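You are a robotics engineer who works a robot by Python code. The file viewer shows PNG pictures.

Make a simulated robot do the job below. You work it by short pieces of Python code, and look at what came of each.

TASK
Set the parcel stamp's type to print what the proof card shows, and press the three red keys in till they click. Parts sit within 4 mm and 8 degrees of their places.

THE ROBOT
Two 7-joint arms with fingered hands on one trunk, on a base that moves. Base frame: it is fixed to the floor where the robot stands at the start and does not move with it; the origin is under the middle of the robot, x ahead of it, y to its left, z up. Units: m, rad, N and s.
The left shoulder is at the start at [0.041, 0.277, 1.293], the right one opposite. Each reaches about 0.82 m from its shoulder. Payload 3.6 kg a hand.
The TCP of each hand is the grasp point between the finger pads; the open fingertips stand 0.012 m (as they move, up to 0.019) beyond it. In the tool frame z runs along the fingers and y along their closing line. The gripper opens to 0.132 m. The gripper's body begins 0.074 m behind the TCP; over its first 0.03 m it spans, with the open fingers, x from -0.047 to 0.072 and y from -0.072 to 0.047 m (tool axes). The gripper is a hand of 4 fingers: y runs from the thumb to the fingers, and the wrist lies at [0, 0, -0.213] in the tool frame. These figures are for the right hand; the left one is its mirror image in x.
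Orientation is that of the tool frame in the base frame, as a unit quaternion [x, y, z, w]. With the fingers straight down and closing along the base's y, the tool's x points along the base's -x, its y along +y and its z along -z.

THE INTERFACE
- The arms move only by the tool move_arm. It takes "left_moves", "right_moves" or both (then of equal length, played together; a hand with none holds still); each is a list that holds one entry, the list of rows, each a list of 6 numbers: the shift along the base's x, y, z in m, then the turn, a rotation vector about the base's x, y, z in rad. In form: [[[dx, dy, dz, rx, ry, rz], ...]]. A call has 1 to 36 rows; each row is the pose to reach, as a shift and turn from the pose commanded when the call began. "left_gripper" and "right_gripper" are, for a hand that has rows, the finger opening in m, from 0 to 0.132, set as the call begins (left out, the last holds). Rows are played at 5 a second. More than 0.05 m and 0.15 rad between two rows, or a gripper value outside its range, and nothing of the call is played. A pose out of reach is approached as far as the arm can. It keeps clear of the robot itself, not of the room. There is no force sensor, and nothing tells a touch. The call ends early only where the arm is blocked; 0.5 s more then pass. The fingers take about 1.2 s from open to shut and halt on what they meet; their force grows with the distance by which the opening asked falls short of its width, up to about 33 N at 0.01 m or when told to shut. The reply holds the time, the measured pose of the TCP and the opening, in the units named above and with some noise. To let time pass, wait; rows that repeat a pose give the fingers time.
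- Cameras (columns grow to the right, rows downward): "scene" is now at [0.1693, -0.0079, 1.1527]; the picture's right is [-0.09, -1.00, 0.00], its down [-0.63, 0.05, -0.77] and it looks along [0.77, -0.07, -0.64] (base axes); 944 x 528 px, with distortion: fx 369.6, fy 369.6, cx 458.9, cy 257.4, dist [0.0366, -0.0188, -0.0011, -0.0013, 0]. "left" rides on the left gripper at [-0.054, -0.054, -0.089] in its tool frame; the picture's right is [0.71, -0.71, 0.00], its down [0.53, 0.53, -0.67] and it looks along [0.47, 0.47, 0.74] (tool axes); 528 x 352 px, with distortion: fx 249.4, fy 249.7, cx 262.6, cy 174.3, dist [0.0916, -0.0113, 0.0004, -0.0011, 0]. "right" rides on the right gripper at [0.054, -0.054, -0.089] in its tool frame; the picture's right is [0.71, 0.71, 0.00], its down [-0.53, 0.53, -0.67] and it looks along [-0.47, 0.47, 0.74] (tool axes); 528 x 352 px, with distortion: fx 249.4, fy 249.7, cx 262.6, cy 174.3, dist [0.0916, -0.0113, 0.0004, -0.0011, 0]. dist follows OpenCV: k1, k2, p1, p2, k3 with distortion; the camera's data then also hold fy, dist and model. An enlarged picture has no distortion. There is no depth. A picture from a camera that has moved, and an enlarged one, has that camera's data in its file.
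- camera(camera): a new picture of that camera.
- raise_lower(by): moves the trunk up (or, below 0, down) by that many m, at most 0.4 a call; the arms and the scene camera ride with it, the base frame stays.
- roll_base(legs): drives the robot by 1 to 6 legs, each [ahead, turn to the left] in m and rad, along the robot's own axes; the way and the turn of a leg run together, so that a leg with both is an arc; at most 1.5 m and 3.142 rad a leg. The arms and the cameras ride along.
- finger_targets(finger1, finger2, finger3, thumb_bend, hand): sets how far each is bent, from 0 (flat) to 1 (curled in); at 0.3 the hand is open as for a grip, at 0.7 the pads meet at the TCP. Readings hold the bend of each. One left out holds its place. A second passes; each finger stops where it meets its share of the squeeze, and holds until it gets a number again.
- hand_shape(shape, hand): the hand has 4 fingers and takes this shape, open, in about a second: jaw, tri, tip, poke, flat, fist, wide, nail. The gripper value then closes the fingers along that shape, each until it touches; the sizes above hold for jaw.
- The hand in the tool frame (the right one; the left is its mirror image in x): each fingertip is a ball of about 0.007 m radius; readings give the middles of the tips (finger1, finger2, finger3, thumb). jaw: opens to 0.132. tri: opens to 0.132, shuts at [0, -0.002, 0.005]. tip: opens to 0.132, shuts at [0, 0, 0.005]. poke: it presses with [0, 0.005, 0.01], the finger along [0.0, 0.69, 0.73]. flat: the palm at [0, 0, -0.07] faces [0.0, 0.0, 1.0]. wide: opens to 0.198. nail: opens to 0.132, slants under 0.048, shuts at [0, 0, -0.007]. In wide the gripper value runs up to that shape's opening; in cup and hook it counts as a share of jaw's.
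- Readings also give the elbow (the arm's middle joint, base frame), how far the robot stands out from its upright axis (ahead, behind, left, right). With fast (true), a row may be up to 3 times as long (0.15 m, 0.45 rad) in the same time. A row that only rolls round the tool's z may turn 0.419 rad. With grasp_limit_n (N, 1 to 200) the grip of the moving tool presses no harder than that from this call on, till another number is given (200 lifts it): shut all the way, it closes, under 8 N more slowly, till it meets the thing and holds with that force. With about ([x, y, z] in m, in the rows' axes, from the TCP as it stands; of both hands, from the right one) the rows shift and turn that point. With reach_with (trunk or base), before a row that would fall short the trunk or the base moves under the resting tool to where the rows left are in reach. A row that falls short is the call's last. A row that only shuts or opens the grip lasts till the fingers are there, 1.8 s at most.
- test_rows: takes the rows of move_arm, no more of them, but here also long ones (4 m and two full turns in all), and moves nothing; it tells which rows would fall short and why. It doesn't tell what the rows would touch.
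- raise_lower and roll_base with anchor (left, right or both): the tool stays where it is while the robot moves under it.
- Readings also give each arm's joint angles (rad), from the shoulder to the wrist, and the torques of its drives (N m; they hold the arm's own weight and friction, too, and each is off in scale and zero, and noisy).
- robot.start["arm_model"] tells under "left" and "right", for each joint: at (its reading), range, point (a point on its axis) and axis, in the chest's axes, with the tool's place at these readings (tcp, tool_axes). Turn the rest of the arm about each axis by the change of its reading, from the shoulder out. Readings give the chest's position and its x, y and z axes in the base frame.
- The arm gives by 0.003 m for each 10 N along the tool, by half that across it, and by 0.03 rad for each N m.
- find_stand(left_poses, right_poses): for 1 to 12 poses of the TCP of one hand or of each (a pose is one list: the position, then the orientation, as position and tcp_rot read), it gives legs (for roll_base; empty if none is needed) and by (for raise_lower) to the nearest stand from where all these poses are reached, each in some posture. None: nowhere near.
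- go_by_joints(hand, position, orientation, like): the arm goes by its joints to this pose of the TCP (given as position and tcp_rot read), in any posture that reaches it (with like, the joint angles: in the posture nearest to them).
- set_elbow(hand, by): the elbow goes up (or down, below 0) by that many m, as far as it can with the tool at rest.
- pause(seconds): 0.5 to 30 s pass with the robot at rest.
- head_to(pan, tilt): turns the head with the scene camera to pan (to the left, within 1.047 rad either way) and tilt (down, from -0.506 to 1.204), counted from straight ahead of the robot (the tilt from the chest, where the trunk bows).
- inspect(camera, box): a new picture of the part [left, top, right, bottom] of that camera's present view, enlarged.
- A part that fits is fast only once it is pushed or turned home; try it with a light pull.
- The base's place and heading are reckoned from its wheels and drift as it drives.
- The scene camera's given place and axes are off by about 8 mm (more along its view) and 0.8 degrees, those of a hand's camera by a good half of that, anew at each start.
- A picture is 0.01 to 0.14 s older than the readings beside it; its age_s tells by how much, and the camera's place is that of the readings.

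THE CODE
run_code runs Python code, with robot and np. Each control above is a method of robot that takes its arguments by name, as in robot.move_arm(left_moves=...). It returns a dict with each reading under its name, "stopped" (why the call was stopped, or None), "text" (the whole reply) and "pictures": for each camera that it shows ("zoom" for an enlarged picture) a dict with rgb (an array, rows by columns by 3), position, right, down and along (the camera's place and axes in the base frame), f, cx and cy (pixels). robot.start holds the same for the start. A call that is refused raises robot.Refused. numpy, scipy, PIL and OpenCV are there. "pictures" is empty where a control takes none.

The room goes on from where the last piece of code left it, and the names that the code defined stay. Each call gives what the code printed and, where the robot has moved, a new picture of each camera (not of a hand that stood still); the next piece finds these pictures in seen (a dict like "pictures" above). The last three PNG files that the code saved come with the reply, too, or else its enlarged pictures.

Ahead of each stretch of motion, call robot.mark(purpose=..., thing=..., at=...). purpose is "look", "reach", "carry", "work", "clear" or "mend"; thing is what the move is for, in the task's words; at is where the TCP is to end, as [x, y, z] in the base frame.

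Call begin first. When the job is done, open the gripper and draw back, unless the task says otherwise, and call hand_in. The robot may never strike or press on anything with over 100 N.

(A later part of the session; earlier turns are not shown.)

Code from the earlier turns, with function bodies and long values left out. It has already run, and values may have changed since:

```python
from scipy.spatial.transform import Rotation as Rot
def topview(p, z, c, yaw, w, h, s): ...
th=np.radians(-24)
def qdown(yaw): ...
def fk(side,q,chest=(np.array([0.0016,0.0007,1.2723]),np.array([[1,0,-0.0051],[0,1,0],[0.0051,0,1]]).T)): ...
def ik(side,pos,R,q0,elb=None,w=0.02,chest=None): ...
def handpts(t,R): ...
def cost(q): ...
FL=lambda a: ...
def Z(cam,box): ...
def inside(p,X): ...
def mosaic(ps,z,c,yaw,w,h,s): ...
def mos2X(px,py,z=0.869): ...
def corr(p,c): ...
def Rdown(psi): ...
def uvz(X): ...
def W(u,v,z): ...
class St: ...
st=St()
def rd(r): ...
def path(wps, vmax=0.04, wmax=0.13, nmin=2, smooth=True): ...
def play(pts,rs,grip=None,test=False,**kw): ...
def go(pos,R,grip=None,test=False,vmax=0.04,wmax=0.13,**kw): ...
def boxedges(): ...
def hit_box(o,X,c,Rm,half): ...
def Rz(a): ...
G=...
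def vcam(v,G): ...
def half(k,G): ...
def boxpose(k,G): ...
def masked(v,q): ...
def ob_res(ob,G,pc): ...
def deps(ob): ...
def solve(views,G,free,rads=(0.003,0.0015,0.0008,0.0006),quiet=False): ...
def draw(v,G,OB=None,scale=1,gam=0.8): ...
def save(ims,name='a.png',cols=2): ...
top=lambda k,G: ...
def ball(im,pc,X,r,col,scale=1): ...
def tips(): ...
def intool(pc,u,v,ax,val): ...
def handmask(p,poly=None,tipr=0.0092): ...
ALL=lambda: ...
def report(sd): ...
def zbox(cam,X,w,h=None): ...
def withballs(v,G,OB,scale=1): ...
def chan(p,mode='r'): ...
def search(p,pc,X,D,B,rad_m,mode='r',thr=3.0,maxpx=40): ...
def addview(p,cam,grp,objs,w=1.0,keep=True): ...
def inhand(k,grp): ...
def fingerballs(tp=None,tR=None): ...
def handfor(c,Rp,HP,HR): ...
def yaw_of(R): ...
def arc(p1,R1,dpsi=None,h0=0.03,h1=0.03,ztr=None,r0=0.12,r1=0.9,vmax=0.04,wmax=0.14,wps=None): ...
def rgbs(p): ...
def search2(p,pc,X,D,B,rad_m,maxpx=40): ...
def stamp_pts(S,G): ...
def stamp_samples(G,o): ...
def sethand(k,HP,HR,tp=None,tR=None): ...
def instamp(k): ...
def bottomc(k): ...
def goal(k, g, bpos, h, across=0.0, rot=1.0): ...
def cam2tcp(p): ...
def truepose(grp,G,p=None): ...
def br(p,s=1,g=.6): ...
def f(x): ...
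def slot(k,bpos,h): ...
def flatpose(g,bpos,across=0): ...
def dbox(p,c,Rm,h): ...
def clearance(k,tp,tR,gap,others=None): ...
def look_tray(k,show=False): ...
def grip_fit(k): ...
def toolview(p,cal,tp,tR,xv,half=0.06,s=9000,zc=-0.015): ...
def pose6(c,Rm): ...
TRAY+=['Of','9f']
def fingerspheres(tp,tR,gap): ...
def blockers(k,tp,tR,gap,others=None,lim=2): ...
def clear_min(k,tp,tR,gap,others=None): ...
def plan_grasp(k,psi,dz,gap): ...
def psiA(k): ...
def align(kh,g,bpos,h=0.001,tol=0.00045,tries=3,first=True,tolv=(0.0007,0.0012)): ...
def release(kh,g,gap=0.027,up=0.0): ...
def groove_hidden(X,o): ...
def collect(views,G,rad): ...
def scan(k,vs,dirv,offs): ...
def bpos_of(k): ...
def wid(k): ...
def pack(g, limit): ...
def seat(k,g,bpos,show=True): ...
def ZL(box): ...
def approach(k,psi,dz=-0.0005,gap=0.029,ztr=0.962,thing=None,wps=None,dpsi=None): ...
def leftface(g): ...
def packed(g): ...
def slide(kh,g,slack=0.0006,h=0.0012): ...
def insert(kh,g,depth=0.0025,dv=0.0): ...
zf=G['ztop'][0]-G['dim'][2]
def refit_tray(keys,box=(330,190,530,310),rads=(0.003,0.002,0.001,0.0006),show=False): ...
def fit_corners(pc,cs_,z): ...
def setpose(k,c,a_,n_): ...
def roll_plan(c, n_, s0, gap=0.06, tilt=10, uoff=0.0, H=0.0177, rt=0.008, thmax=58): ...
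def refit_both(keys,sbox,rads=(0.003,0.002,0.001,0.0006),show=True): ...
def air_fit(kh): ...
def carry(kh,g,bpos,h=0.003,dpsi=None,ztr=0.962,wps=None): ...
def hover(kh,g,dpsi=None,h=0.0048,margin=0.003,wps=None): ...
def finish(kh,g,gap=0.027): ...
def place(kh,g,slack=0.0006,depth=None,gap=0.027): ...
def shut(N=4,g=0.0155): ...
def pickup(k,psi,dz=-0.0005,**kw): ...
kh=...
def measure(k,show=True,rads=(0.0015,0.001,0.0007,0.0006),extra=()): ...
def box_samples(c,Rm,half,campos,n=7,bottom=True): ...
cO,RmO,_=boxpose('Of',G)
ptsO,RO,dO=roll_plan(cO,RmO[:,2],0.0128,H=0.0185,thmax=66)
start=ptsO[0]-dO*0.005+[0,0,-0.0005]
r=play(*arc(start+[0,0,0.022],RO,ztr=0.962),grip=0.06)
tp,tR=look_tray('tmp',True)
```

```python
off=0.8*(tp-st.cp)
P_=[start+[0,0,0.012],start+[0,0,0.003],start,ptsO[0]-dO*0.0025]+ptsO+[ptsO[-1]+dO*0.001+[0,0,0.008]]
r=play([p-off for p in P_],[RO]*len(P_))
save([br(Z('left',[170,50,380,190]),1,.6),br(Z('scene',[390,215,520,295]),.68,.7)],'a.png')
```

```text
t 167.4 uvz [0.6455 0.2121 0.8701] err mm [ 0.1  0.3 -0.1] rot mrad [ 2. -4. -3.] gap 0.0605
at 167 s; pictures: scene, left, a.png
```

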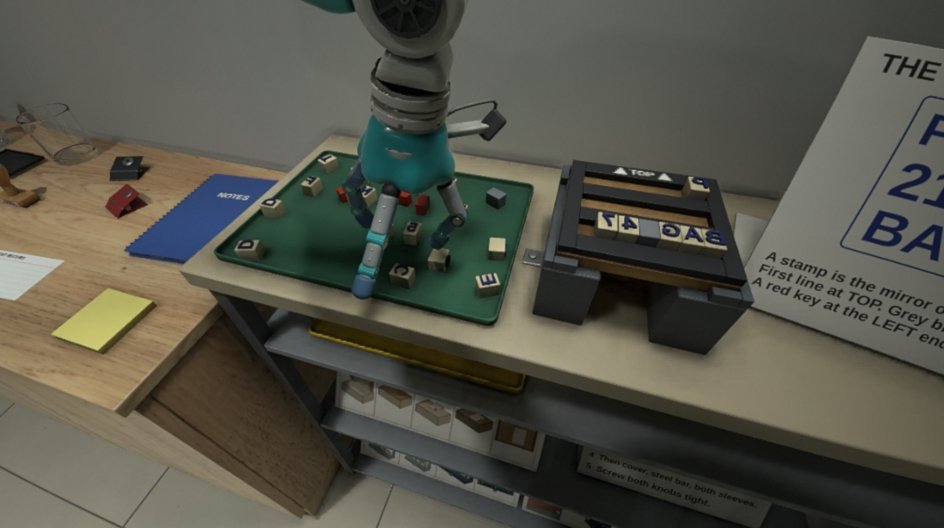

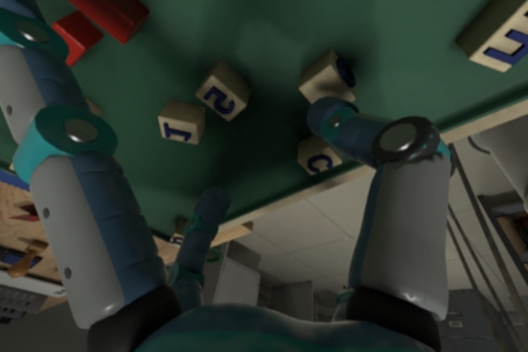

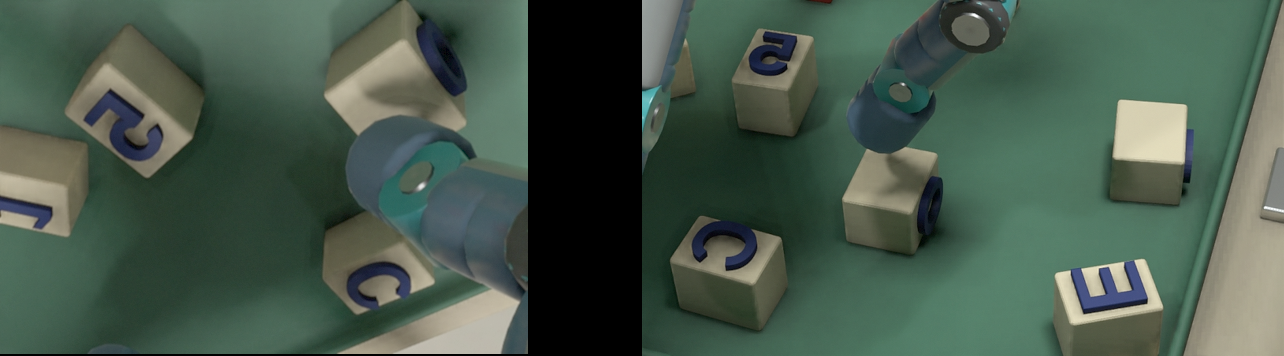

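```python
G['p_Of'][:2]+=W(0,0.003,0)[:2]
OB=refit_both(['Of'],(390,215,520,295),show=False)
def flat_lying(k):
    c,Rm,h=boxpose(k,G); n_=Rm[:,2].copy(); n_[2]=0; n_/=np.linalg.norm(n_); setpose(k,np.r_[c[:2],zf+0.008],np.cross([0,0,1],n_),n_); return boxpose(k,G)[0],n_
cO,nO=flat_lying('Of'); print(uvz(nO))
ptsO,RO,dO=roll_plan(cO,nO,0.0108,H=0.0185)
p0=ptsO[0]; start=p0-dO*0.005
off=0.6*(truepose('l%d'%st.n,G)[0]-st.cp)+0.4*off; print(uvz(off)*1e3)
line=[p0+dO*x+np.array([0,0,z]) for x,z in [(-0.002,0),(0.001,0.001),(0.004,0.0035),(0.007,0.0062),(0.010,0.0087),(0.013,0.011),(0.016,0.0128),(0.019,0.014),(0.022,0.0148),(0.025,0.015)]]
up=st.cp+off; P_=[np.r_[(up+(start-up)*0.5)[:2],up[2]],np.r_[start[:2],up[2]-0.002],start+[0,0,0.008],start+[0,0,0.002],start]+line
r=play([p-off for p in P_],[RO]*len(P_))
save([br(Z('left',[170,50,380,190]),1,.6),br(Z('scene',[390,215,520,295]),.68,.7)],'a.png')
```

```text
n 62 median |r| 0.51 inl 0.89
Of [0.6467 0.1737 0.8345] 0.3
[ 0.0054 -1.      0.    ]
[ 0.2665 -0.1519  0.2814]
t 170.7 uvz [0.6468 0.2198 0.862 ] err mm [ 0.6  1.5 -0.7] rot mrad [-3. -1. -3.] gap 0.0605
at 171 s; pictures: scene, left, a.png
```

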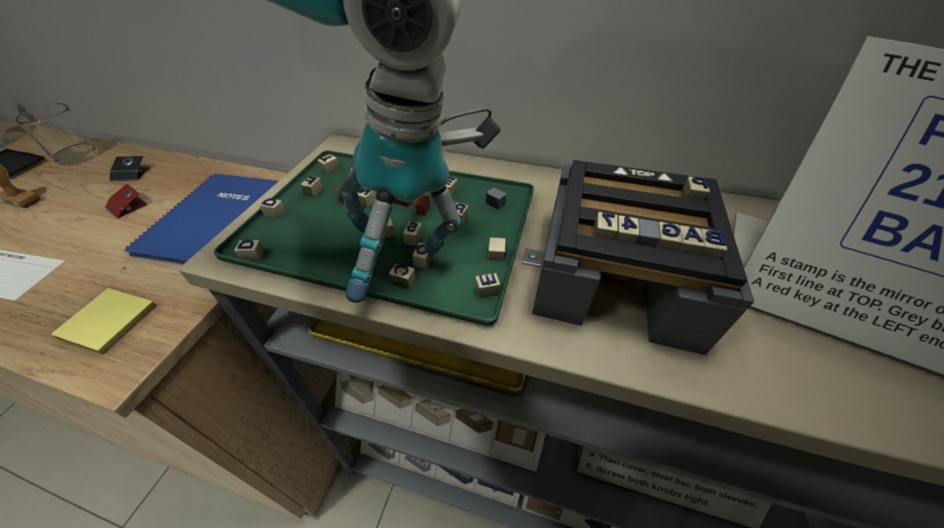

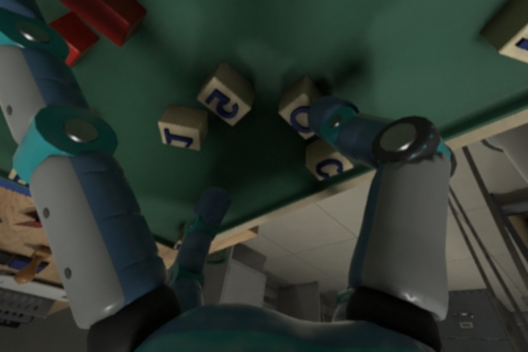

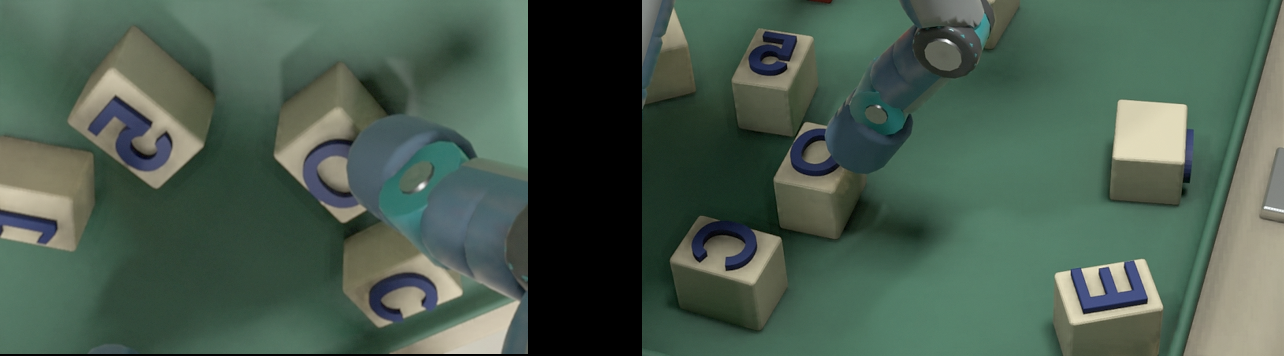

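```python
TRAY.remove('Of'); TRAY.append('O'); G['p_O']=np.r_[W(0.6465,0.195,0)[:2],th]
OB=refit_both(['O'],(390,215,520,295),show=False)
def fingerspheres(tp,tR,gap):
    S=[]; o=gap/2; f=np.clip((gap-0.033)/0.1,0,1); pip=0.046+0.018*f if gap>0.033 else o+0.0295; dip=o+0.019-0.013*f
    for sg in (1,-1):
        for y,z,rr in [(o+0.0087,0.0035,0.0087),((o+0.009+dip)/2,-0.0015-0.004*f,0.009),(dip,-0.0096-0.005*f,0.008),((dip+pip)/2,-0.023-0.004*f,0.0087),(pip,-0.0366-0.004*f,0.009),((pip+0.038)/2,-0.06,0.0105),(0.038,-0.085,0.011)]: S.append(((0,sg*y,z),rr,'pinch'))
        sx,sz=(0.093,-0.0105) if gap>0.024 else (0.082,-0.003)
        for x_,z,rr in [(sx,sz,0.009),(sx-0.009,-0.021,0.009),(sx-0.019,-0.034,0.009),(0.063,-0.047,0.0105),(0.05,-0.064,0.011)]: S.append(((sg*x_,0,z),rr,'side'))
    S+=[((-0.059+d,-0.059-d,-0.097),0.017,'cam') for d in (-0.009,0,0.009)]+[((0,0,-0.115),0.05,'palm')]
    return [(tp+tR.apply(c),rr,n) for c,rr,n in S]
c9,n9=flat_lying('9f'); d9=-n9; base=np.r_[(c9+n9*(0.0185/2+0.0083))[:2],zf]
stroke=[(-0.005,0.0175),(-0.001,0.0175),(0.004,0.0175),(0.009,0.0175),(0.014,0.0175),(0.012,0.0145),(0.0115,0.0112)]+[(0.014+x,0.0108+z) for x,z in [(-0.002,0),(0.001,0.001),(0.004,0.0035),(0.007,0.0062),(0.010,0.0087),(0.013,0.011),(0.016,0.0128),(0.019,0.014),(0.022,0.0148),(0.025,0.015)]]
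res=[]
for gap in (0.07,0.09,0.11):
    for al in (15,25,35,45):
        for tilt in (5,8,11):
            psi=np.arctan2(-d9[0],d9[1])+np.radians(al); R=Rdown(psi)*Rot.from_euler('x',np.radians(-tilt))
            if R.apply([0,1,0])[2]<0: R=Rdown(psi)*Rot.from_euler('x',np.radians(tilt))
            P=[base+d9*x+[0,0,z]-R.apply([0,-(gap/2+0.008),0.0042]) for x,z in stroke]
            m=min((clear_min('9f',p,R,gap) for p in (P[0],P[4],P[6],P[9],P[-1])),key=lambda a:a[0]); res.append((m[0],gap,al,tilt,m[1],P,R))
res.sort(key=lambda a:-a[0])
for r_ in res[:6]: print(r_[:5])
```

```text
n 89 median |r| 0.6 inl 0.94
O [0.6465 0.192  0.835 ] 0.6
(np.float64(0.013903431664359426), 0.11, 15, 11, ['pinch-C 13.9', 'side-K3 17.5', 'side-R 20.2'])
(np.float64(0.011795377235775588), 0.11, 35, 11, ['side-stamp 11.8', 'pinch-stamp 16.8', 'pinch-C 19.6'])
(np.float64(0.009152513903304588), 0.11, 15, 8, ['pinch-C 9.2', 'side-K3 14.3', 'pinch-O 18.3'])
(np.float64(0.008260947969716586), 0.11, 25, 11, ['pinch-C 8.3', 'side-K3 12.6', 'side-floor 23.6'])
(np.float64(0.0075666259922426045), 0.11, 35, 8, ['pinch-C 7.6', 'side-5 14.1', 'side-K3 15.8'])
(np.float64(0.005759717900289186), 0.11, 15, 5, ['pinch-C 5.8', 'side-K3 11.3', 'pinch-O 16.8'])
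at 171 s; pictures: 540_zoom.png, 541_zoom.png
```

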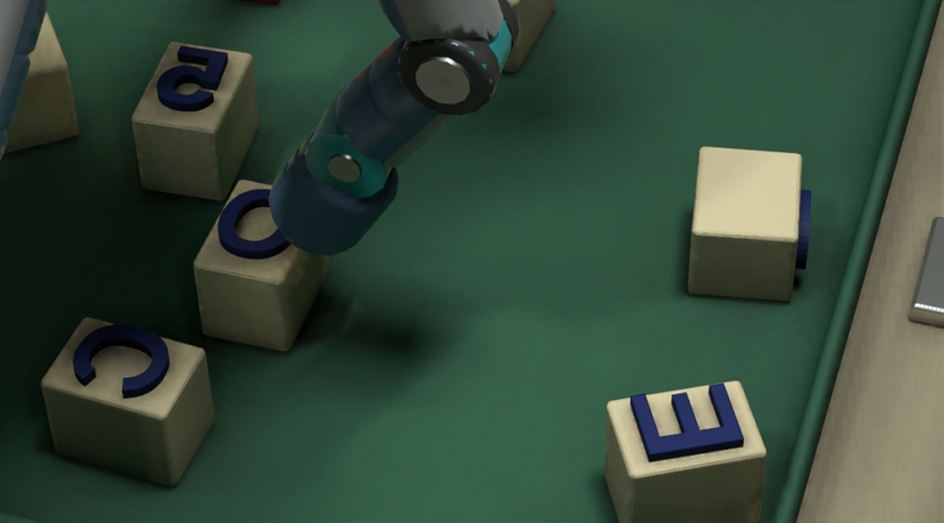

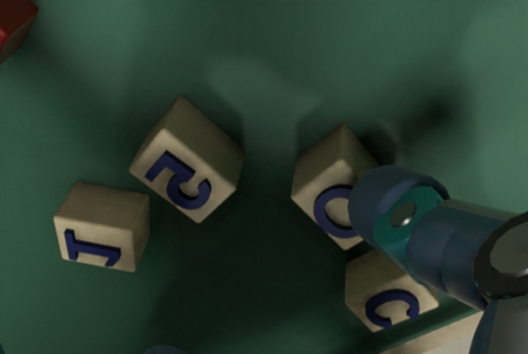

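```python
_,gap9,_,_,_,P9,R9=res[0]
robot.mark(purpose='mend',thing='spare type piece 9 (stand it face up again)',at=FL(P9[-1]))
r=play(*arc(P9[0]+[0,0,0.018],R9,ztr=0.882),grip=gap9); print(r['left_fingertips'],r['left_bend'])
G['p_tmp']=np.r_[c9[:2],0]; tp,tR=look_tray('tmp',False); print(uvz(tp-st.cp)*1e3)
v=dict(p=Z('scene',[440,180,560,280]),cam='scene',grp='sB',objs=['9f','E2'],w=1)
im=draw(v,G,None,0.68,0.65); ball(im,vcam(v,G),tp+tR.apply([0,-(gap9/2+0.008),0.0042]),0.0085,(255,0,0),0.68)
save([draw(st.tv[1],G,st.tOB,1,0.6),im],'a.png')
```

```text
t 172.5 uvz [0.658  0.1482 0.8775] err mm [ 0.2  0.1 -0.6] rot mrad [-2.  5. -4.] gap 0.1093 
[[-0.0976, -0.0002, -0.0103], [-0.0002, 0.061, 0.0052], [0.0956, -0.0003, -0.0094], [0.0001, -0.0628, 0.0054]] [0.04, 0.37, 0.05, 0.37]
n 403 median |r| 0.84 inl 0.78
true-reading mm [-0.3 -0.   0.8] piece top in tool [ -6.3 -45.2  26.6]
[-0.1543  0.0124  0.2273]
at 172 s; pictures: scene, left, a.png
```

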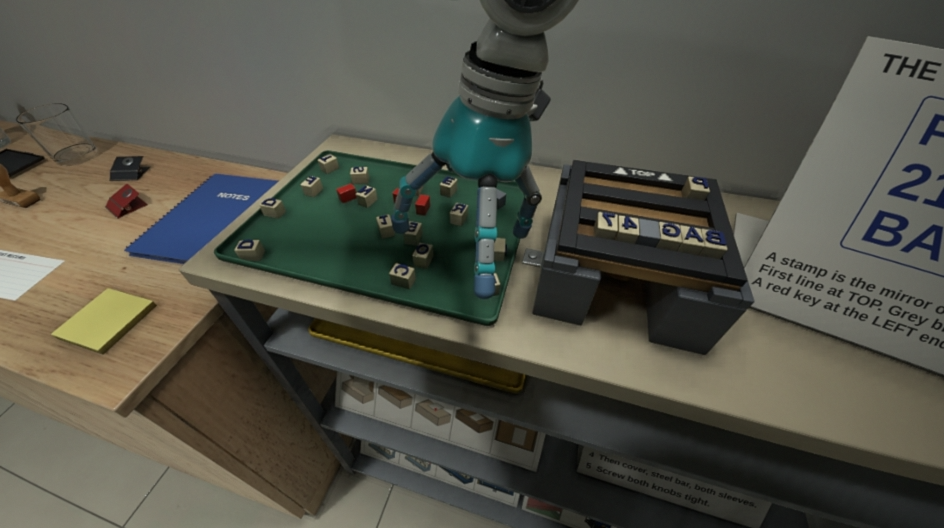

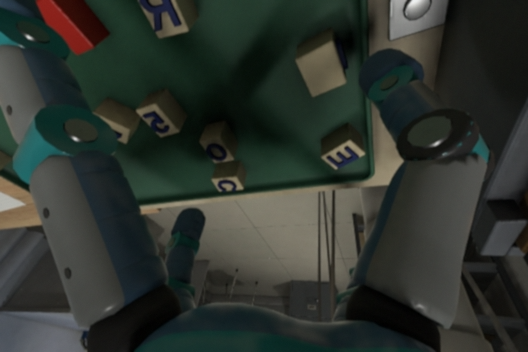

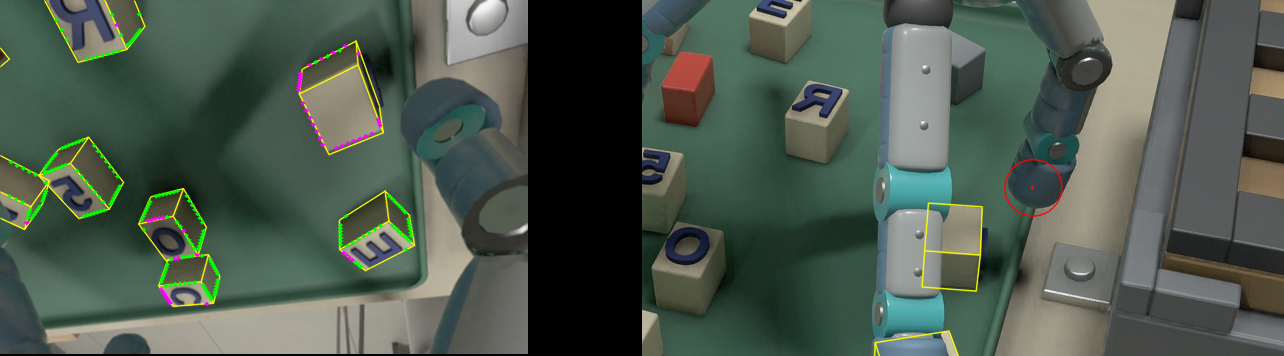

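```python
import inspect as _i
print([np.round(uvz(p),4).tolist() for p in P9])
print(np.round(st.cp,4), yaw_of(st.cR), TRAY)
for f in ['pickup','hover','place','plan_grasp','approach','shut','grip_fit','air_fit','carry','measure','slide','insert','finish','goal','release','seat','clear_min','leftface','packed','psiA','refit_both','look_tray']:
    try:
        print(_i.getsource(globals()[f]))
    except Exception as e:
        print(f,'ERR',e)
```

```text
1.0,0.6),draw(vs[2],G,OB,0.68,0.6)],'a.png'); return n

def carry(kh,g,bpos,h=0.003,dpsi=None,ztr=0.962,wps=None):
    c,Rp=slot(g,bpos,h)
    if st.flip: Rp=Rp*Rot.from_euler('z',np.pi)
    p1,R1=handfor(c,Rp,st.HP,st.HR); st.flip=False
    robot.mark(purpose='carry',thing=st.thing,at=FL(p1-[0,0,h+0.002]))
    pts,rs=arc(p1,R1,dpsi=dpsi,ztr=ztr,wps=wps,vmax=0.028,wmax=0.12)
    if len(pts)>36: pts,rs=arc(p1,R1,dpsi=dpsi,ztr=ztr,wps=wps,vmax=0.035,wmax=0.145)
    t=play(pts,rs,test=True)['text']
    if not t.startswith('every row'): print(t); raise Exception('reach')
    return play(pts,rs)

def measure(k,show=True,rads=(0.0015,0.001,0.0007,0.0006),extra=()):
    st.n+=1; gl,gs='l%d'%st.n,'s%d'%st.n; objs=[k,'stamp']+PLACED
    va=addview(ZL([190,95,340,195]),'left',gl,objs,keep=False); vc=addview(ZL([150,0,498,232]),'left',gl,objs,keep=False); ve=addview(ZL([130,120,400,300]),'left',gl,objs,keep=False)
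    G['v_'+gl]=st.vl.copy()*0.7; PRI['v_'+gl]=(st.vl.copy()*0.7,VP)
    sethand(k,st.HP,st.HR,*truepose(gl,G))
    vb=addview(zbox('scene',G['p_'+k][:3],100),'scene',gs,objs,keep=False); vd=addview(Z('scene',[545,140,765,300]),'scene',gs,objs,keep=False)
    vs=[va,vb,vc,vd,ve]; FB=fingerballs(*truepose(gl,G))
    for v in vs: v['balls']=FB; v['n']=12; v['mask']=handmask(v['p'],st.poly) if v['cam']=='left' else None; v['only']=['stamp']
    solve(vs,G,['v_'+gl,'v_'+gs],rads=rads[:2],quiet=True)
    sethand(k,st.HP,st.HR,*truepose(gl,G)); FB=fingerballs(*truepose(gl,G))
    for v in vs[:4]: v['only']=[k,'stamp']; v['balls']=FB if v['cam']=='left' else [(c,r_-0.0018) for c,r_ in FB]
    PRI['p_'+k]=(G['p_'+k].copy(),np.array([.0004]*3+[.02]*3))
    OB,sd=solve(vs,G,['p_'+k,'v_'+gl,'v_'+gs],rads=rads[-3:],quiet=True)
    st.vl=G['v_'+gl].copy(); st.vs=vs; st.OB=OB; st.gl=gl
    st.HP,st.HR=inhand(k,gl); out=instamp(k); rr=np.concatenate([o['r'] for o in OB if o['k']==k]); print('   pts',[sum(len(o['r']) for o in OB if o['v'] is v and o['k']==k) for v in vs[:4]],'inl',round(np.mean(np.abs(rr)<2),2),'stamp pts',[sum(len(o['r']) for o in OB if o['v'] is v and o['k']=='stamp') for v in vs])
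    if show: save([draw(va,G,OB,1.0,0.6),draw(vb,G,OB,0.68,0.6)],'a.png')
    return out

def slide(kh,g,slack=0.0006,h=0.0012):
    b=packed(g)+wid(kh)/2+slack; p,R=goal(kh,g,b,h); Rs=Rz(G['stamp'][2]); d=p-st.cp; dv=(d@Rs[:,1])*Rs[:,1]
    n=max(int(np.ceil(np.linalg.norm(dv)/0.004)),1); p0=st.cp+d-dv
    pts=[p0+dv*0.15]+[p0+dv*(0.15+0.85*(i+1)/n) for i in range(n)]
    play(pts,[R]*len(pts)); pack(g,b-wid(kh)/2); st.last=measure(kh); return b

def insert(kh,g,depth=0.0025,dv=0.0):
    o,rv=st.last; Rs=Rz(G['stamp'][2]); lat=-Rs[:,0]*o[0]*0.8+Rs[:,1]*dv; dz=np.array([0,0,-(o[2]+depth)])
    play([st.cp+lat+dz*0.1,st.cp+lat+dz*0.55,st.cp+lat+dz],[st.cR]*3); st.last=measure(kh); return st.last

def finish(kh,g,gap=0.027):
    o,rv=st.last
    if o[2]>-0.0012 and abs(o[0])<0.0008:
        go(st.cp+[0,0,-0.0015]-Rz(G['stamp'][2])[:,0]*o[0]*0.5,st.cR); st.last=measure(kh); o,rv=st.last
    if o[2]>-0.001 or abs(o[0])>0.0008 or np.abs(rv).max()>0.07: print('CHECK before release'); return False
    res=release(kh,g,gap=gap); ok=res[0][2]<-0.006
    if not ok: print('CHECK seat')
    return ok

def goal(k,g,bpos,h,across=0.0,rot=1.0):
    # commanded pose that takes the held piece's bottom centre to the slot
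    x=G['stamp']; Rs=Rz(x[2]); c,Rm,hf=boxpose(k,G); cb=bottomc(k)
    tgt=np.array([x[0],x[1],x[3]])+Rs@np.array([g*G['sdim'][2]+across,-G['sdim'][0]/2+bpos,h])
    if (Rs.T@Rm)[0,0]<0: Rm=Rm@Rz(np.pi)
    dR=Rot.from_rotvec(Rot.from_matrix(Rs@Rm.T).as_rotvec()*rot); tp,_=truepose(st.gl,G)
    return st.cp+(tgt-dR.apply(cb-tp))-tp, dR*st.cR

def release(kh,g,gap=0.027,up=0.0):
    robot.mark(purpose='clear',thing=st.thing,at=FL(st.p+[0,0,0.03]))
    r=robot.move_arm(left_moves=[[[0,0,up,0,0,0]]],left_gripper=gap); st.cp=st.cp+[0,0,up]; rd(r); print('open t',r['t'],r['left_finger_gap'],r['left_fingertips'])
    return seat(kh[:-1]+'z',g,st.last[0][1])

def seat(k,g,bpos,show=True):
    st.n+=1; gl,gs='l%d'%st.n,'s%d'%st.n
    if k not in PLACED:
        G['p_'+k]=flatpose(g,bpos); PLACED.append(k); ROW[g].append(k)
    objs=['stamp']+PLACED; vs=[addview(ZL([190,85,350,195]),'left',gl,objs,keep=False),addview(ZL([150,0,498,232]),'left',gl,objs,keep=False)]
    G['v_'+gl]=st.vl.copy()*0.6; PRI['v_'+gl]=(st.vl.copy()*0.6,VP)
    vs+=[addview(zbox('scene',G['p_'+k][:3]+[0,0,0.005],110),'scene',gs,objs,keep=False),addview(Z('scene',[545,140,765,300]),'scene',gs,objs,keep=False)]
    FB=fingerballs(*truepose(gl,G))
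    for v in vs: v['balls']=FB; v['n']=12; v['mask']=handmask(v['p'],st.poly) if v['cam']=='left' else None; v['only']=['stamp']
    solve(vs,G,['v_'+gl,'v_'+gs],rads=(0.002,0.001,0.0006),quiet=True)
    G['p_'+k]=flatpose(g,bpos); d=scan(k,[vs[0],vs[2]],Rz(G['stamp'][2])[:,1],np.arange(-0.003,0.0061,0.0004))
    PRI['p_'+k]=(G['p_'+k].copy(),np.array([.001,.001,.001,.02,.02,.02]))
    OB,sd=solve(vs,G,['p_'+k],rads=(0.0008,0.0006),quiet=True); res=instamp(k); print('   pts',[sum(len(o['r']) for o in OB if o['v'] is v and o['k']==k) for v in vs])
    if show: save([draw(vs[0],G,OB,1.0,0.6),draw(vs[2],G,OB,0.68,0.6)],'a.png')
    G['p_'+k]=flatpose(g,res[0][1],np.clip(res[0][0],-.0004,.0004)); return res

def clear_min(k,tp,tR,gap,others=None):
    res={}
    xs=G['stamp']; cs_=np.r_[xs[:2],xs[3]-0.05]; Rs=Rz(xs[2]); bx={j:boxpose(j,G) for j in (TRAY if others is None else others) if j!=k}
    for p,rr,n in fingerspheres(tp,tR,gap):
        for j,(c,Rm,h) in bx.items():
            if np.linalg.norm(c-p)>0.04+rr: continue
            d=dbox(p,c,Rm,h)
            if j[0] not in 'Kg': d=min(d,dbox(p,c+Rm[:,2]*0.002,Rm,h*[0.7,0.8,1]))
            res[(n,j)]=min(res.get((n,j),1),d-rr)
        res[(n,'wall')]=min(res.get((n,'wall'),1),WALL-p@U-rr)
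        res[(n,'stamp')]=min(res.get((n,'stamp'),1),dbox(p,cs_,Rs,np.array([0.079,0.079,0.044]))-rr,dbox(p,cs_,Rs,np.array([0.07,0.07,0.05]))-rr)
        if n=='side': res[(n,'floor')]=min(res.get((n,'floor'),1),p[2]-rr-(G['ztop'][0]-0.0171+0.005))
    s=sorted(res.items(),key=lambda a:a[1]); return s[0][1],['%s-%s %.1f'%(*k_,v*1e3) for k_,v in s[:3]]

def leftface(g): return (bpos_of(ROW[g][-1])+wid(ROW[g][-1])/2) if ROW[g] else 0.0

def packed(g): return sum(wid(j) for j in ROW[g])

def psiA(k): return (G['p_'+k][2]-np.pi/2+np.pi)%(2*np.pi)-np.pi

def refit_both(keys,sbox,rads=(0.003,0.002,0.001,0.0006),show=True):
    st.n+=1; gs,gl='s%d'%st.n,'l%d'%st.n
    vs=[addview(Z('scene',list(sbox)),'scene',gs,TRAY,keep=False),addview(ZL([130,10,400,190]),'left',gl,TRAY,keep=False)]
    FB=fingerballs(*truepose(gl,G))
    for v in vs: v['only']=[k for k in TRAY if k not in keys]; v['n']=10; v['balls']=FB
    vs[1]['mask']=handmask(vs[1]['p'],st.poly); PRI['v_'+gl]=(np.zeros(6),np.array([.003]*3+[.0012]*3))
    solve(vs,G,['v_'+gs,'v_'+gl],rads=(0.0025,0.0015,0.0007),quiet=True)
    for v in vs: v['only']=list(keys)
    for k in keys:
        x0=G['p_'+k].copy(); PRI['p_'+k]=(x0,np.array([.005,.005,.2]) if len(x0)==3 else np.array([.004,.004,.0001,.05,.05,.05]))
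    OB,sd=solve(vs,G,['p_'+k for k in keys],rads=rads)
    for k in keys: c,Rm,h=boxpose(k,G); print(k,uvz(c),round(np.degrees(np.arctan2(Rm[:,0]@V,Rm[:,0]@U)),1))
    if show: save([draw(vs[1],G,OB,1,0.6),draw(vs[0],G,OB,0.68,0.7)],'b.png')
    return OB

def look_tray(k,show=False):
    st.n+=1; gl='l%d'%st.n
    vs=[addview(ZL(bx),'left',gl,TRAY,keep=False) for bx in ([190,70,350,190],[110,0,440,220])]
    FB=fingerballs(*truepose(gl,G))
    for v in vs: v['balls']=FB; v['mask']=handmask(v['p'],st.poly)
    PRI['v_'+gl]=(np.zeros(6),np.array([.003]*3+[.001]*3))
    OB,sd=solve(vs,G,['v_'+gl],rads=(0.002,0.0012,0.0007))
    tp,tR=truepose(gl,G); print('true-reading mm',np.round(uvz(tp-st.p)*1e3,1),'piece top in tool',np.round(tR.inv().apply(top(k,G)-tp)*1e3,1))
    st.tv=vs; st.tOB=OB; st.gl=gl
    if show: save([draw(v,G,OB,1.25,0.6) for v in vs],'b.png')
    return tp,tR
at 172 s; pictures: none, as the robot has not moved
```

```python
print([np.round(uvz(p),4).tolist() for p in P9])
print(np.round(uvz(st.cp),4), yaw_of(st.cR), TRAY)
```

```text
[[0.6578, 0.1481, 0.8601], [0.6572, 0.152, 0.8601], [0.6563, 0.157, 0.8601], [0.6555, 0.1619, 0.8601], [0.6546, 0.1668, 0.8601], [0.6549, 0.1649, 0.8571], [0.655, 0.1644, 0.8538], [0.6549, 0.1649, 0.8534], [0.6544, 0.1678, 0.8544], [0.6539, 0.1708, 0.8569], [0.6534, 0.1737, 0.8596], [0.6529, 0.1767, 0.8621], [0.6524, 0.1796, 0.8644], [0.6519, 0.1826, 0.8662], [0.6514, 0.1855, 0.8674], [0.6508, 0.1885, 0.8682], [0.6503, 0.1915, 0.8684]]
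[0.6578 0.1481 0.8781] 0.014565282257019918 ['T', 'S', '2', 'F', 'N', 'D1', '1', '5', 'C', 'D2', 'E2', 'E1', 'R', 'g1', 'K1', 'K2', 'K3', '9f', 'O']
at 172 s; pictures: none, as the robot has not moved
```

```python
a=ZL([130,10,400,190]); b=Z('scene',[400,130,620,290])
save([a['rgb'],b['rgb']],'a.png')
```

```text
at 172 s; pictures: a.png
```

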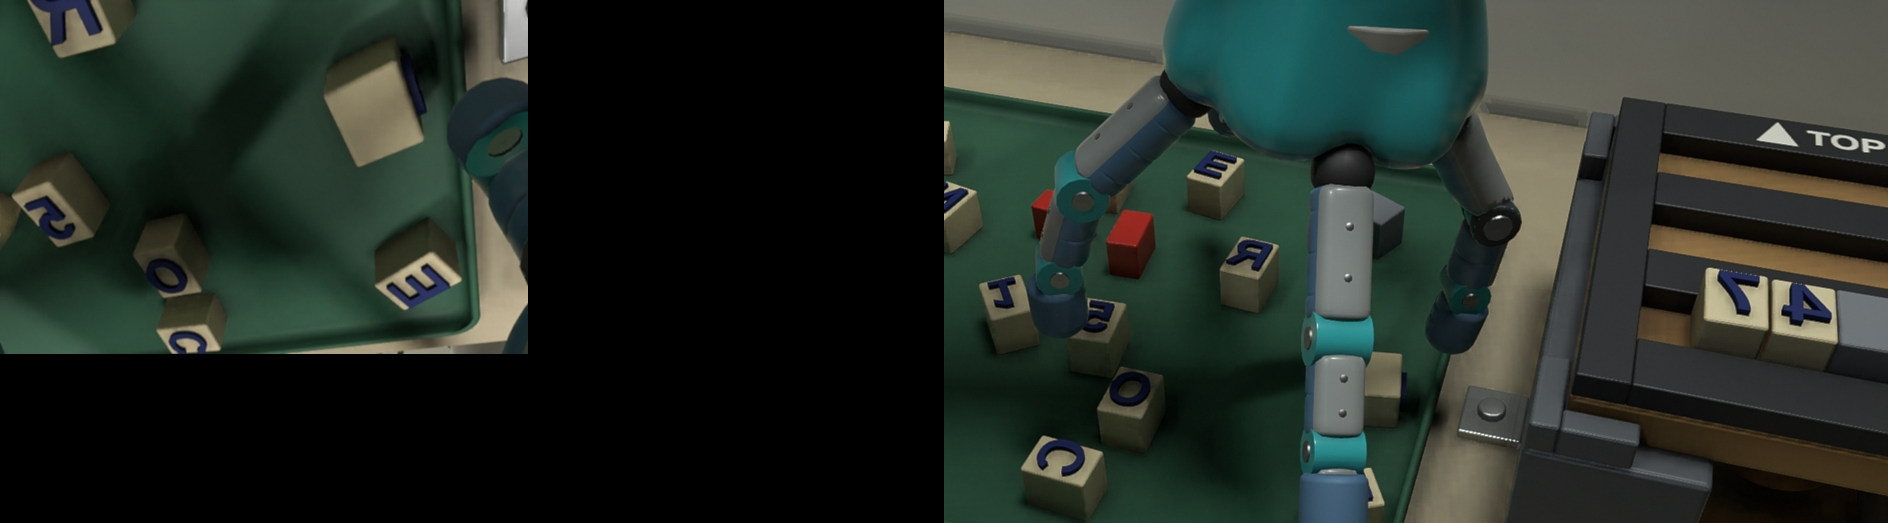

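```python
robot.mark(purpose='mend',thing='spare type piece 9',at=FL(P9[-1]))
P_=[P9[0]+[0,0,0.008],P9[0]+[0,0,0.002]]+list(P9)
r=play(P_,[R9]*len(P_))
a=ZL([130,10,400,190]); b=Z('scene',[400,130,620,290])
save([br(a,1.4),br(b,0.9)],'a.png')
```

```text
t 176.6 uvz [0.6483 0.1924 0.8688] err mm [-2.   1.   0.4] rot mrad [-2.  5. -4.] gap 0.1093
at 177 s; pictures: scene, left, a.png
```

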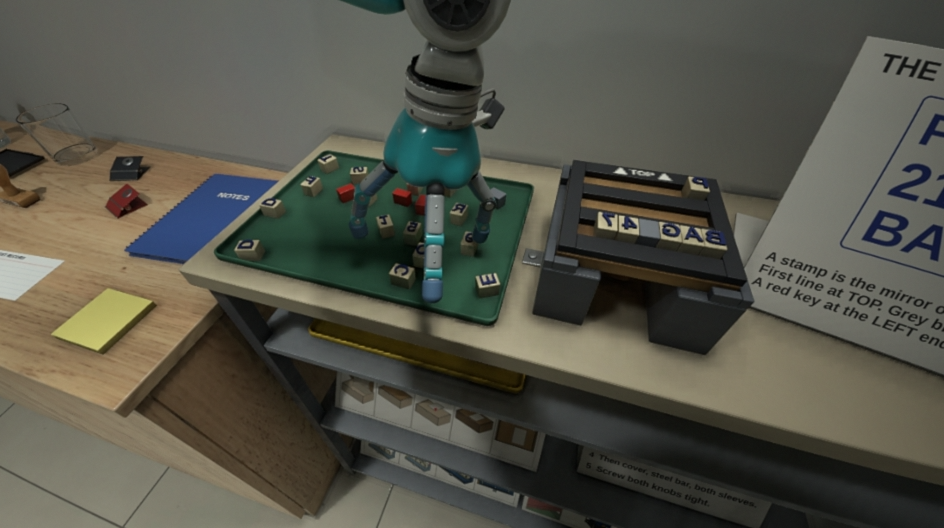

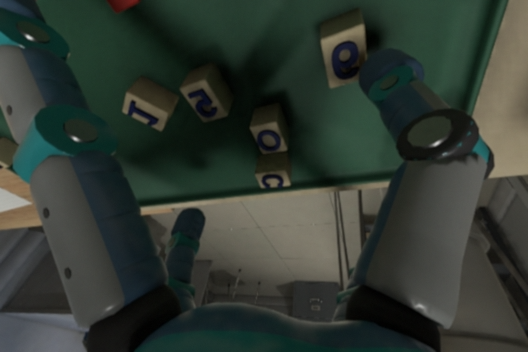

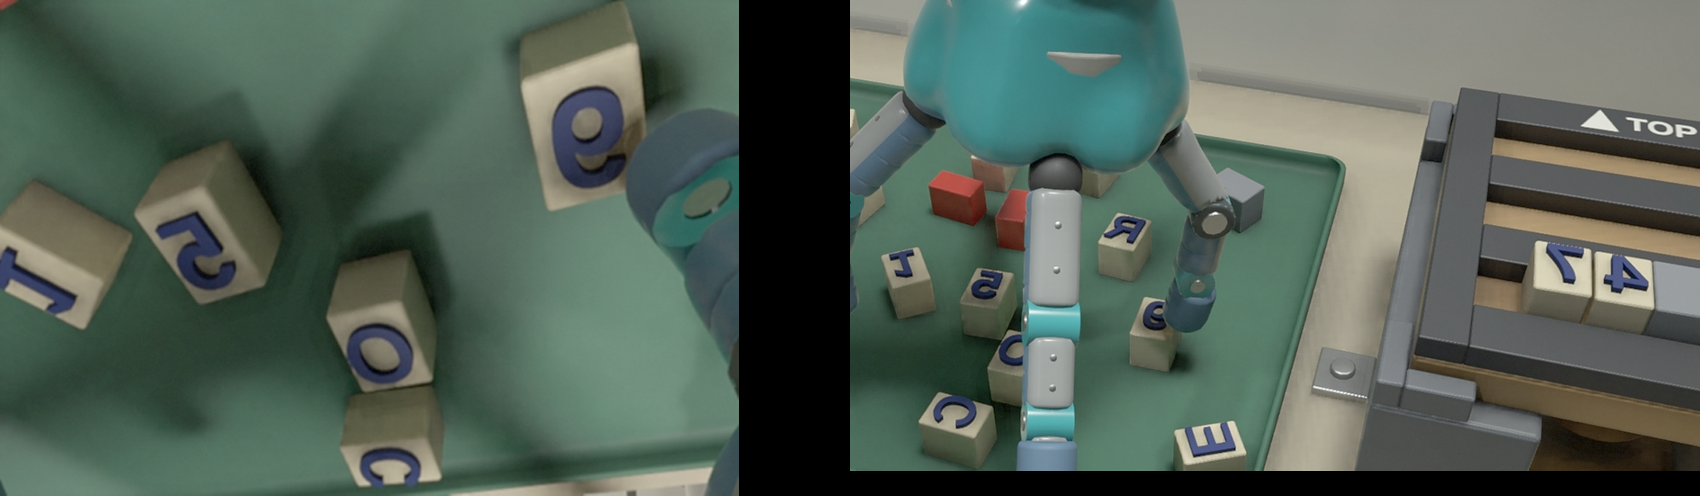

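```python
TRAY.remove('9f'); TRAY.append('9')
print(G.get('p_9'))
c=W(0.674,0.148,0); G['p_9']=np.array([c[0],c[1],np.radians(-24+2)])
OB=refit_both(['9'],(370,170,530,300),rads=(0.004,0.003,0.002,0.001,0.0006))
OB=refit_both(['9','O','C','5'],(370,170,530,300),rads=(0.001,0.0006))
for k in TRAY: print(k,uvz(top(k,G))[:2],round(np.degrees(G['p_'+k][2])+24,1))
```

```text
[ 0.6724 -0.1543 -0.4001]
n 101 median |r| 0.59 inl 0.95
9 [0.6791 0.1471 0.835 ] 1.3
n 430 median |r| 0.58 inl 0.93
9 [0.6792 0.1469 0.835 ] -0.2
O [0.6464 0.1919 0.835 ] -0.4
C [0.6113 0.202  0.835 ] 86.1
5 [0.6779 0.2164 0.835 ] 3.7
T [0.7865 0.3906] 154.9
S [0.7717 0.3329] 109.7
2 [0.7712 0.2495] 3.8
F [0.7296 0.3829] -1.8
N [0.7288 0.3012] -11.8
D1 [0.674  0.4044] -90.0
1 [0.6809 0.2529] -143.3
5 [0.6779 0.2164] 3.7
C [0.6113 0.202 ] 86.1
D2 [0.6005 0.381 ] -71.6
E2 [0.6235 0.1129] -62.2
E1 [0.7801 0.204 ] 169.8
R [0.7273 0.1739] -5.6
g1 [0.7723 0.1368] 62.0
K1 [0.7284 0.3299] -38.5
K2 [0.7402 0.2555] 79.8
K3 [0.7325 0.2243] 3.2
O [0.6464 0.1919] -0.4
9 [0.6792 0.1469] -0.2
at 177 s; pictures: b.png
```

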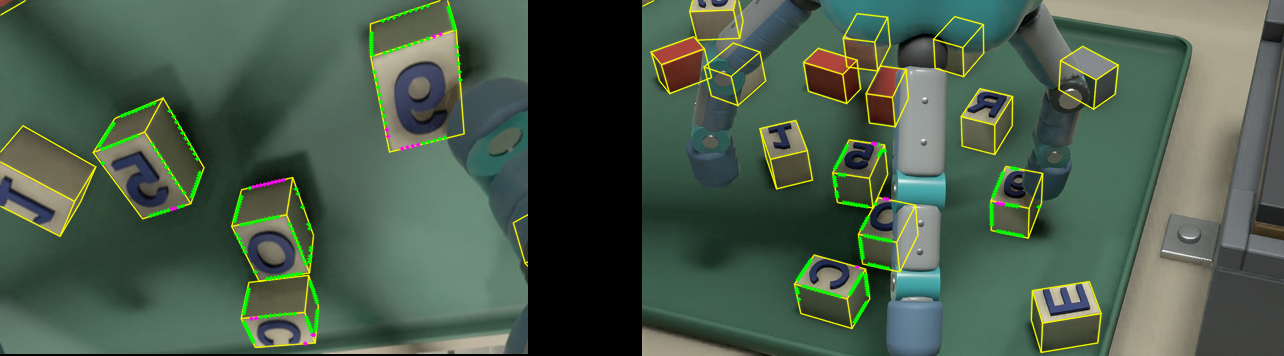

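```python
def gpose(k,psi,dz,ty=0,tx=0,dx=0,dy=0):
    R=Rdown(psi)*Rot.from_euler('yx',np.radians([ty,tx])); p=top(k,G)+[0,0,dz]+Rdown(psi).apply([dx,dy,0])+Rdown(psi).apply([0,0,0.004])-R.apply([0,0,0.004]); return p,R
for dpsi in (0,2,3,4):
    for ty in (-3.5,0,3.5):
        p,R=gpose('O',np.radians(-24.4+dpsi),0.0005,ty)
        print(dpsi,ty,'near finger dz',round((R.apply([0.083,0,0])[2])*1e3,1),uvz(R.apply([1,0,0]))[0],clear_min('O',p,R,0.0235)[1],clear_min('O',p,R,0.0245)[1])
print(st.poly)
```

```text
0 -3.5 near finger dz -5.1 -0.9981104745809086 ['side-floor 1.6', 'side-R 3.6', 'pinch-5 11.7'] ['side-floor 8.4', 'side-R 9.9', 'pinch-5 11.6']
0 0 near finger dz 0.0 -0.9999756307053947 ['side-R 1.0', 'side-floor 6.6', 'pinch-5 11.3'] ['side-R 6.1', 'pinch-5 11.3', 'side-floor 14.1']
0 3.5 near finger dz 5.1 -0.9981104745809086 ['side-R 0.4', 'side-floor 1.6', 'pinch-5 11.0'] ['side-R 2.7', 'side-floor 8.4', 'pinch-5 11.0']
2 -3.5 near finger dz -5.1 -0.9977456406762634 ['side-floor 1.6', 'side-R 5.8', 'pinch-5 12.6'] ['side-floor 8.4', 'side-R 12.0', 'pinch-5 12.5']
2 0 near finger dz 0.0 -0.9996101150403545 ['side-R 3.7', 'side-floor 6.6', 'pinch-5 12.2'] ['side-R 8.5', 'pinch-5 12.2', 'side-floor 14.1']
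2 3.5 near finger dz 5.1 -0.9977456406762634 ['side-floor 1.6', 'side-R 3.2', 'pinch-5 11.9'] ['side-R 5.6', 'side-floor 8.4', 'pinch-5 11.9']
3 -3.5 near finger dz -5.1 -0.9971072883074328 ['side-floor 1.6', 'side-R 7.0', 'pinch-5 13.0'] ['side-floor 8.4', 'pinch-5 13.0', 'side-R 13.2']
3 0 near finger dz 0.0 -0.9989705697907147 ['side-R 5.1', 'side-floor 6.6', 'pinch-5 12.7'] ['side-R 9.7', 'pinch-5 12.7', 'side-floor 14.1']
3 3.5 near finger dz 5.1 -0.9971072883074328 ['side-floor 1.6', 'side-R 4.7', 'pinch-5 12.3'] ['side-R 7.2', 'side-floor 8.4', 'pinch-5 12.3']
4 -3.5 near finger dz -5.1 -0.9961652073993882 ['side-floor 1.6', 'side-R 8.2', 'side-K3 13.3'] ['side-floor 8.4', 'pinch-5 13.4', 'pinch-9 14.3']
4 0 near finger dz 0.0 -0.9980267284282717 ['side-R 6.4', 'side-floor 6.6', 'side-K3 11.9'] ['side-R 11.1', 'pinch-5 13.1', 'pinch-9 14.0']
4 3.5 near finger dz 5.1 -0.9961652073993882 ['side-floor 1.6', 'side-R 6.1', 'side-K3 11.6'] ['side-floor 8.4', 'side-R 8.7', 'side-K3 12.2']
[[(0, 5), (45, 15), (75, 45), (90, 100), (126, 135), (128, 160), (183, 300), (183, 352), (0, 352)], [(335, 170), (385, 160), (415, 215), (440, 310), (440, 352), (345, 352)]]
at 177 s; pictures: none, as the robot has not moved
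```

```python
st.gw=0.022
def approach(k,psi,dz=-0.0005,gap=0.029,ztr=0.962,thing=None,wps=None,dpsi=None,pose=None,direct=False):
    st.thing=thing or 'type piece '+k[0]
    p,R=plan_grasp(k,psi,dz,gap) if pose is None else pose; st.gp,st.gR=p,R
    robot.mark(purpose='reach',thing=st.thing,at=FL(p))
    if direct: pts,rs=path([(p+[0,0,0.021],R)],0.01,0.07)
    else: pts,rs=arc(p+[0,0,0.02],R,ztr=ztr,dpsi=(psi-yaw_of(st.cR)) if dpsi is None else dpsi,wps=wps)
    t=play(pts,rs,test=True)['text']
    if not t.startswith('every row'): print(t); raise Exception('reach')
    r=play(pts,rs,grip=gap)
    tp,tR=look_tray(k); tp=0.75*tp+0.25*st.cp
    r=go(st.cp+(p-tp),st.cR,vmax=0.012); tp,tR=look_tray(k); st.goff=tR.inv().apply(tp-p); print('   off the plan (tool) mm',np.round(st.goff*1e3,1)); return r
psi=np.radians(-24.4+3.5)
r=approach('O',psi,gap=0.024,pose=gpose('O',psi,0.0003,3.5),direct=True)
print(r['left_fingertips'])
a=ZL([170,60,370,193]); b=zbox('scene',top('O',G),130)
save([br(a,1.4),br(b,0.9)],'a.png')
```

```text
t 178.4 uvz [0.6467 0.1919 0.8645] err mm [ 0.   0.  -0.4] rot mrad [ 1. -2.  1.] gap 0.0303 
n 348 median |r| 0.72 inl 0.91
true-reading mm [-0.1 -0.6  0.7] piece top in tool [-1.2  0.6 21.6]
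t 179.3 uvz [0.6478 0.1933 0.8445] err mm [1.1 1.  0.8] rot mrad [ 3. -1. -8.] gap 0.0236 
n 311 median |r| 0.75 inl 0.91
true-reading mm [ 0.2 -0.9 -0.5] piece top in tool [ 1.6 -0.4  0.5]
   off the plan (tool) mm [-1.3  0.4 -0.2]
[[-0.0959, -0.0002, -0.0092], [0.0, 0.0176, 0.0051], [0.0956, 0.0007, -0.0092], [-0.0006, -0.0189, 0.0049]]
at 179 s; pictures: scene, left, a.png
```

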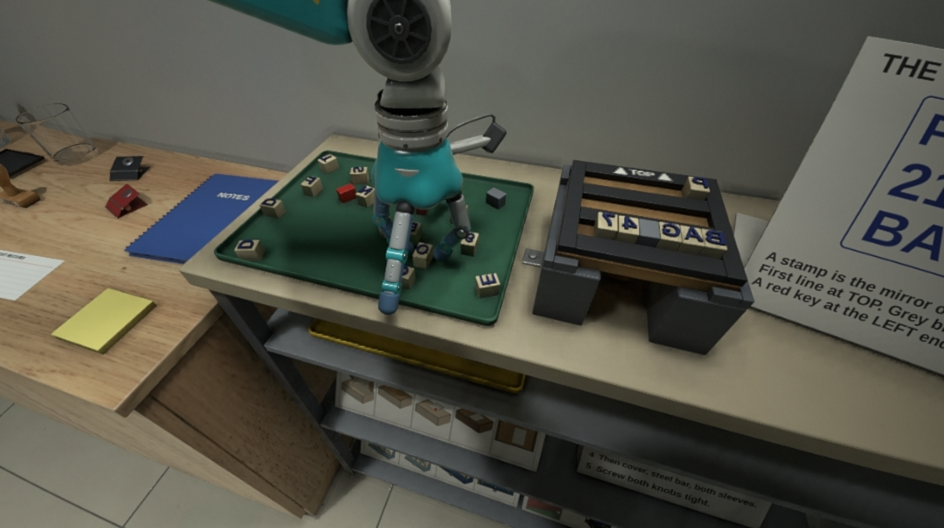

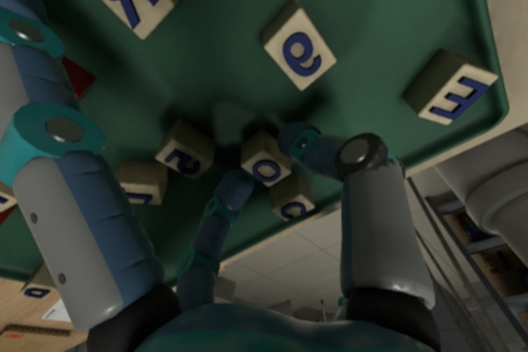

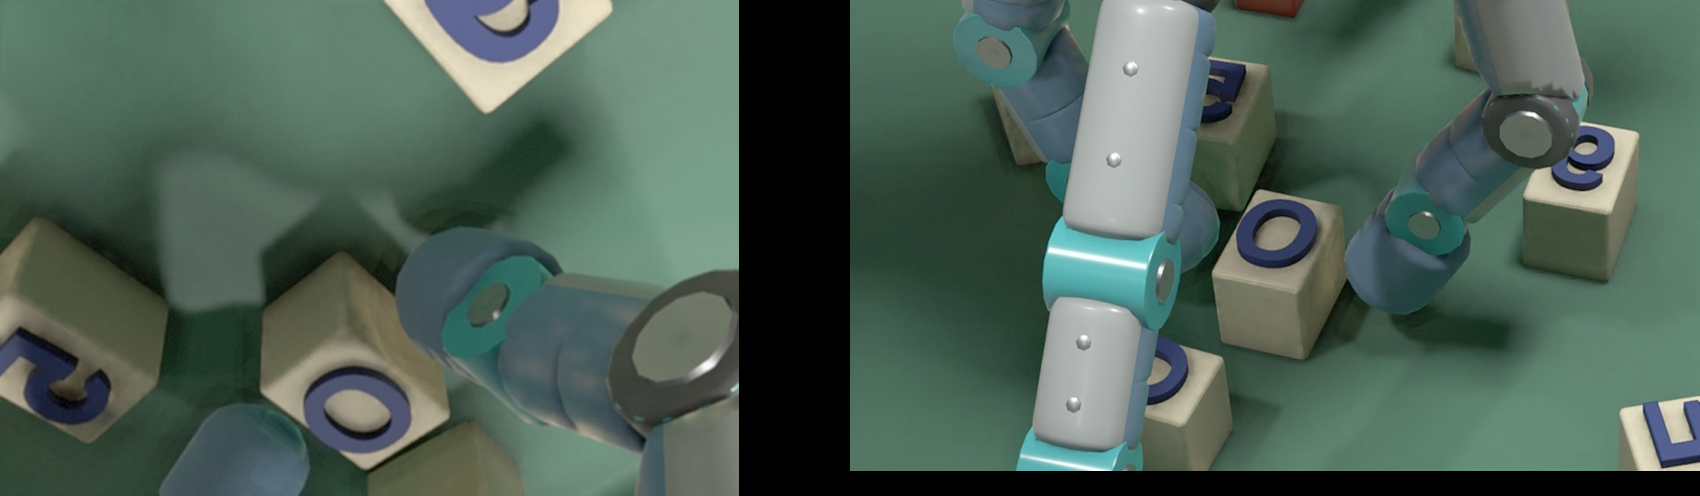

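```python
def take(k,w=0.022):
    st.gw=w; r=shut(g=w-0.0065)
    if not w-0.005<r['left_finger_gap']<w+0.001: raise Exception('odd grip')
    kh=grip_fit(k); h0=st.HP.copy()
    robot.mark(purpose='carry',thing=st.thing,at=FL(slot(0,0.056,0)[0]))
    r=go(st.cp+[0,0,0.010],st.cR,vmax=0.004); n=air_fit(kh)
    if np.linalg.norm(st.HP-h0)>0.0015 or n[0]<20 or r['left_finger_gap']<w-0.005: raise Exception('moved in the grip')
    return kh
kh=take('O',0.016); print(st.r['left_fingertips'])
```

```text
shut t 181.4 gap 0.0134 [[-0.0832, -0.0001, 0.0005], [0.0001, 0.0124, 0.0045], [0.084, -0.0001, -0.0001], [0.0002, -0.0128, 0.0053]]
n 490 median |r| 0.67 inl 0.94
in hand mm [0.1 0.3 8.7] turn about tool xyz deg [  5.   -2.3 -87.8]
t 182.5 uvz [0.6468 0.1944 0.854 ] err mm [0.1 2.1 0.3] rot mrad [-1. -2. -5.] gap 0.0134 
in hand mm [0.1 0.3 8.8] turn about tool xyz deg [  5.3  -2.4 -87.9]
   pts [47, 43, 53]
[[-0.0832, -0.0001, 0.0005], [0.0001, 0.0124, 0.0045], [0.0818, -0.0002, 0.0], [0.0002, -0.0128, 0.0053]]
at 182 s; pictures: scene, left, a.png
```

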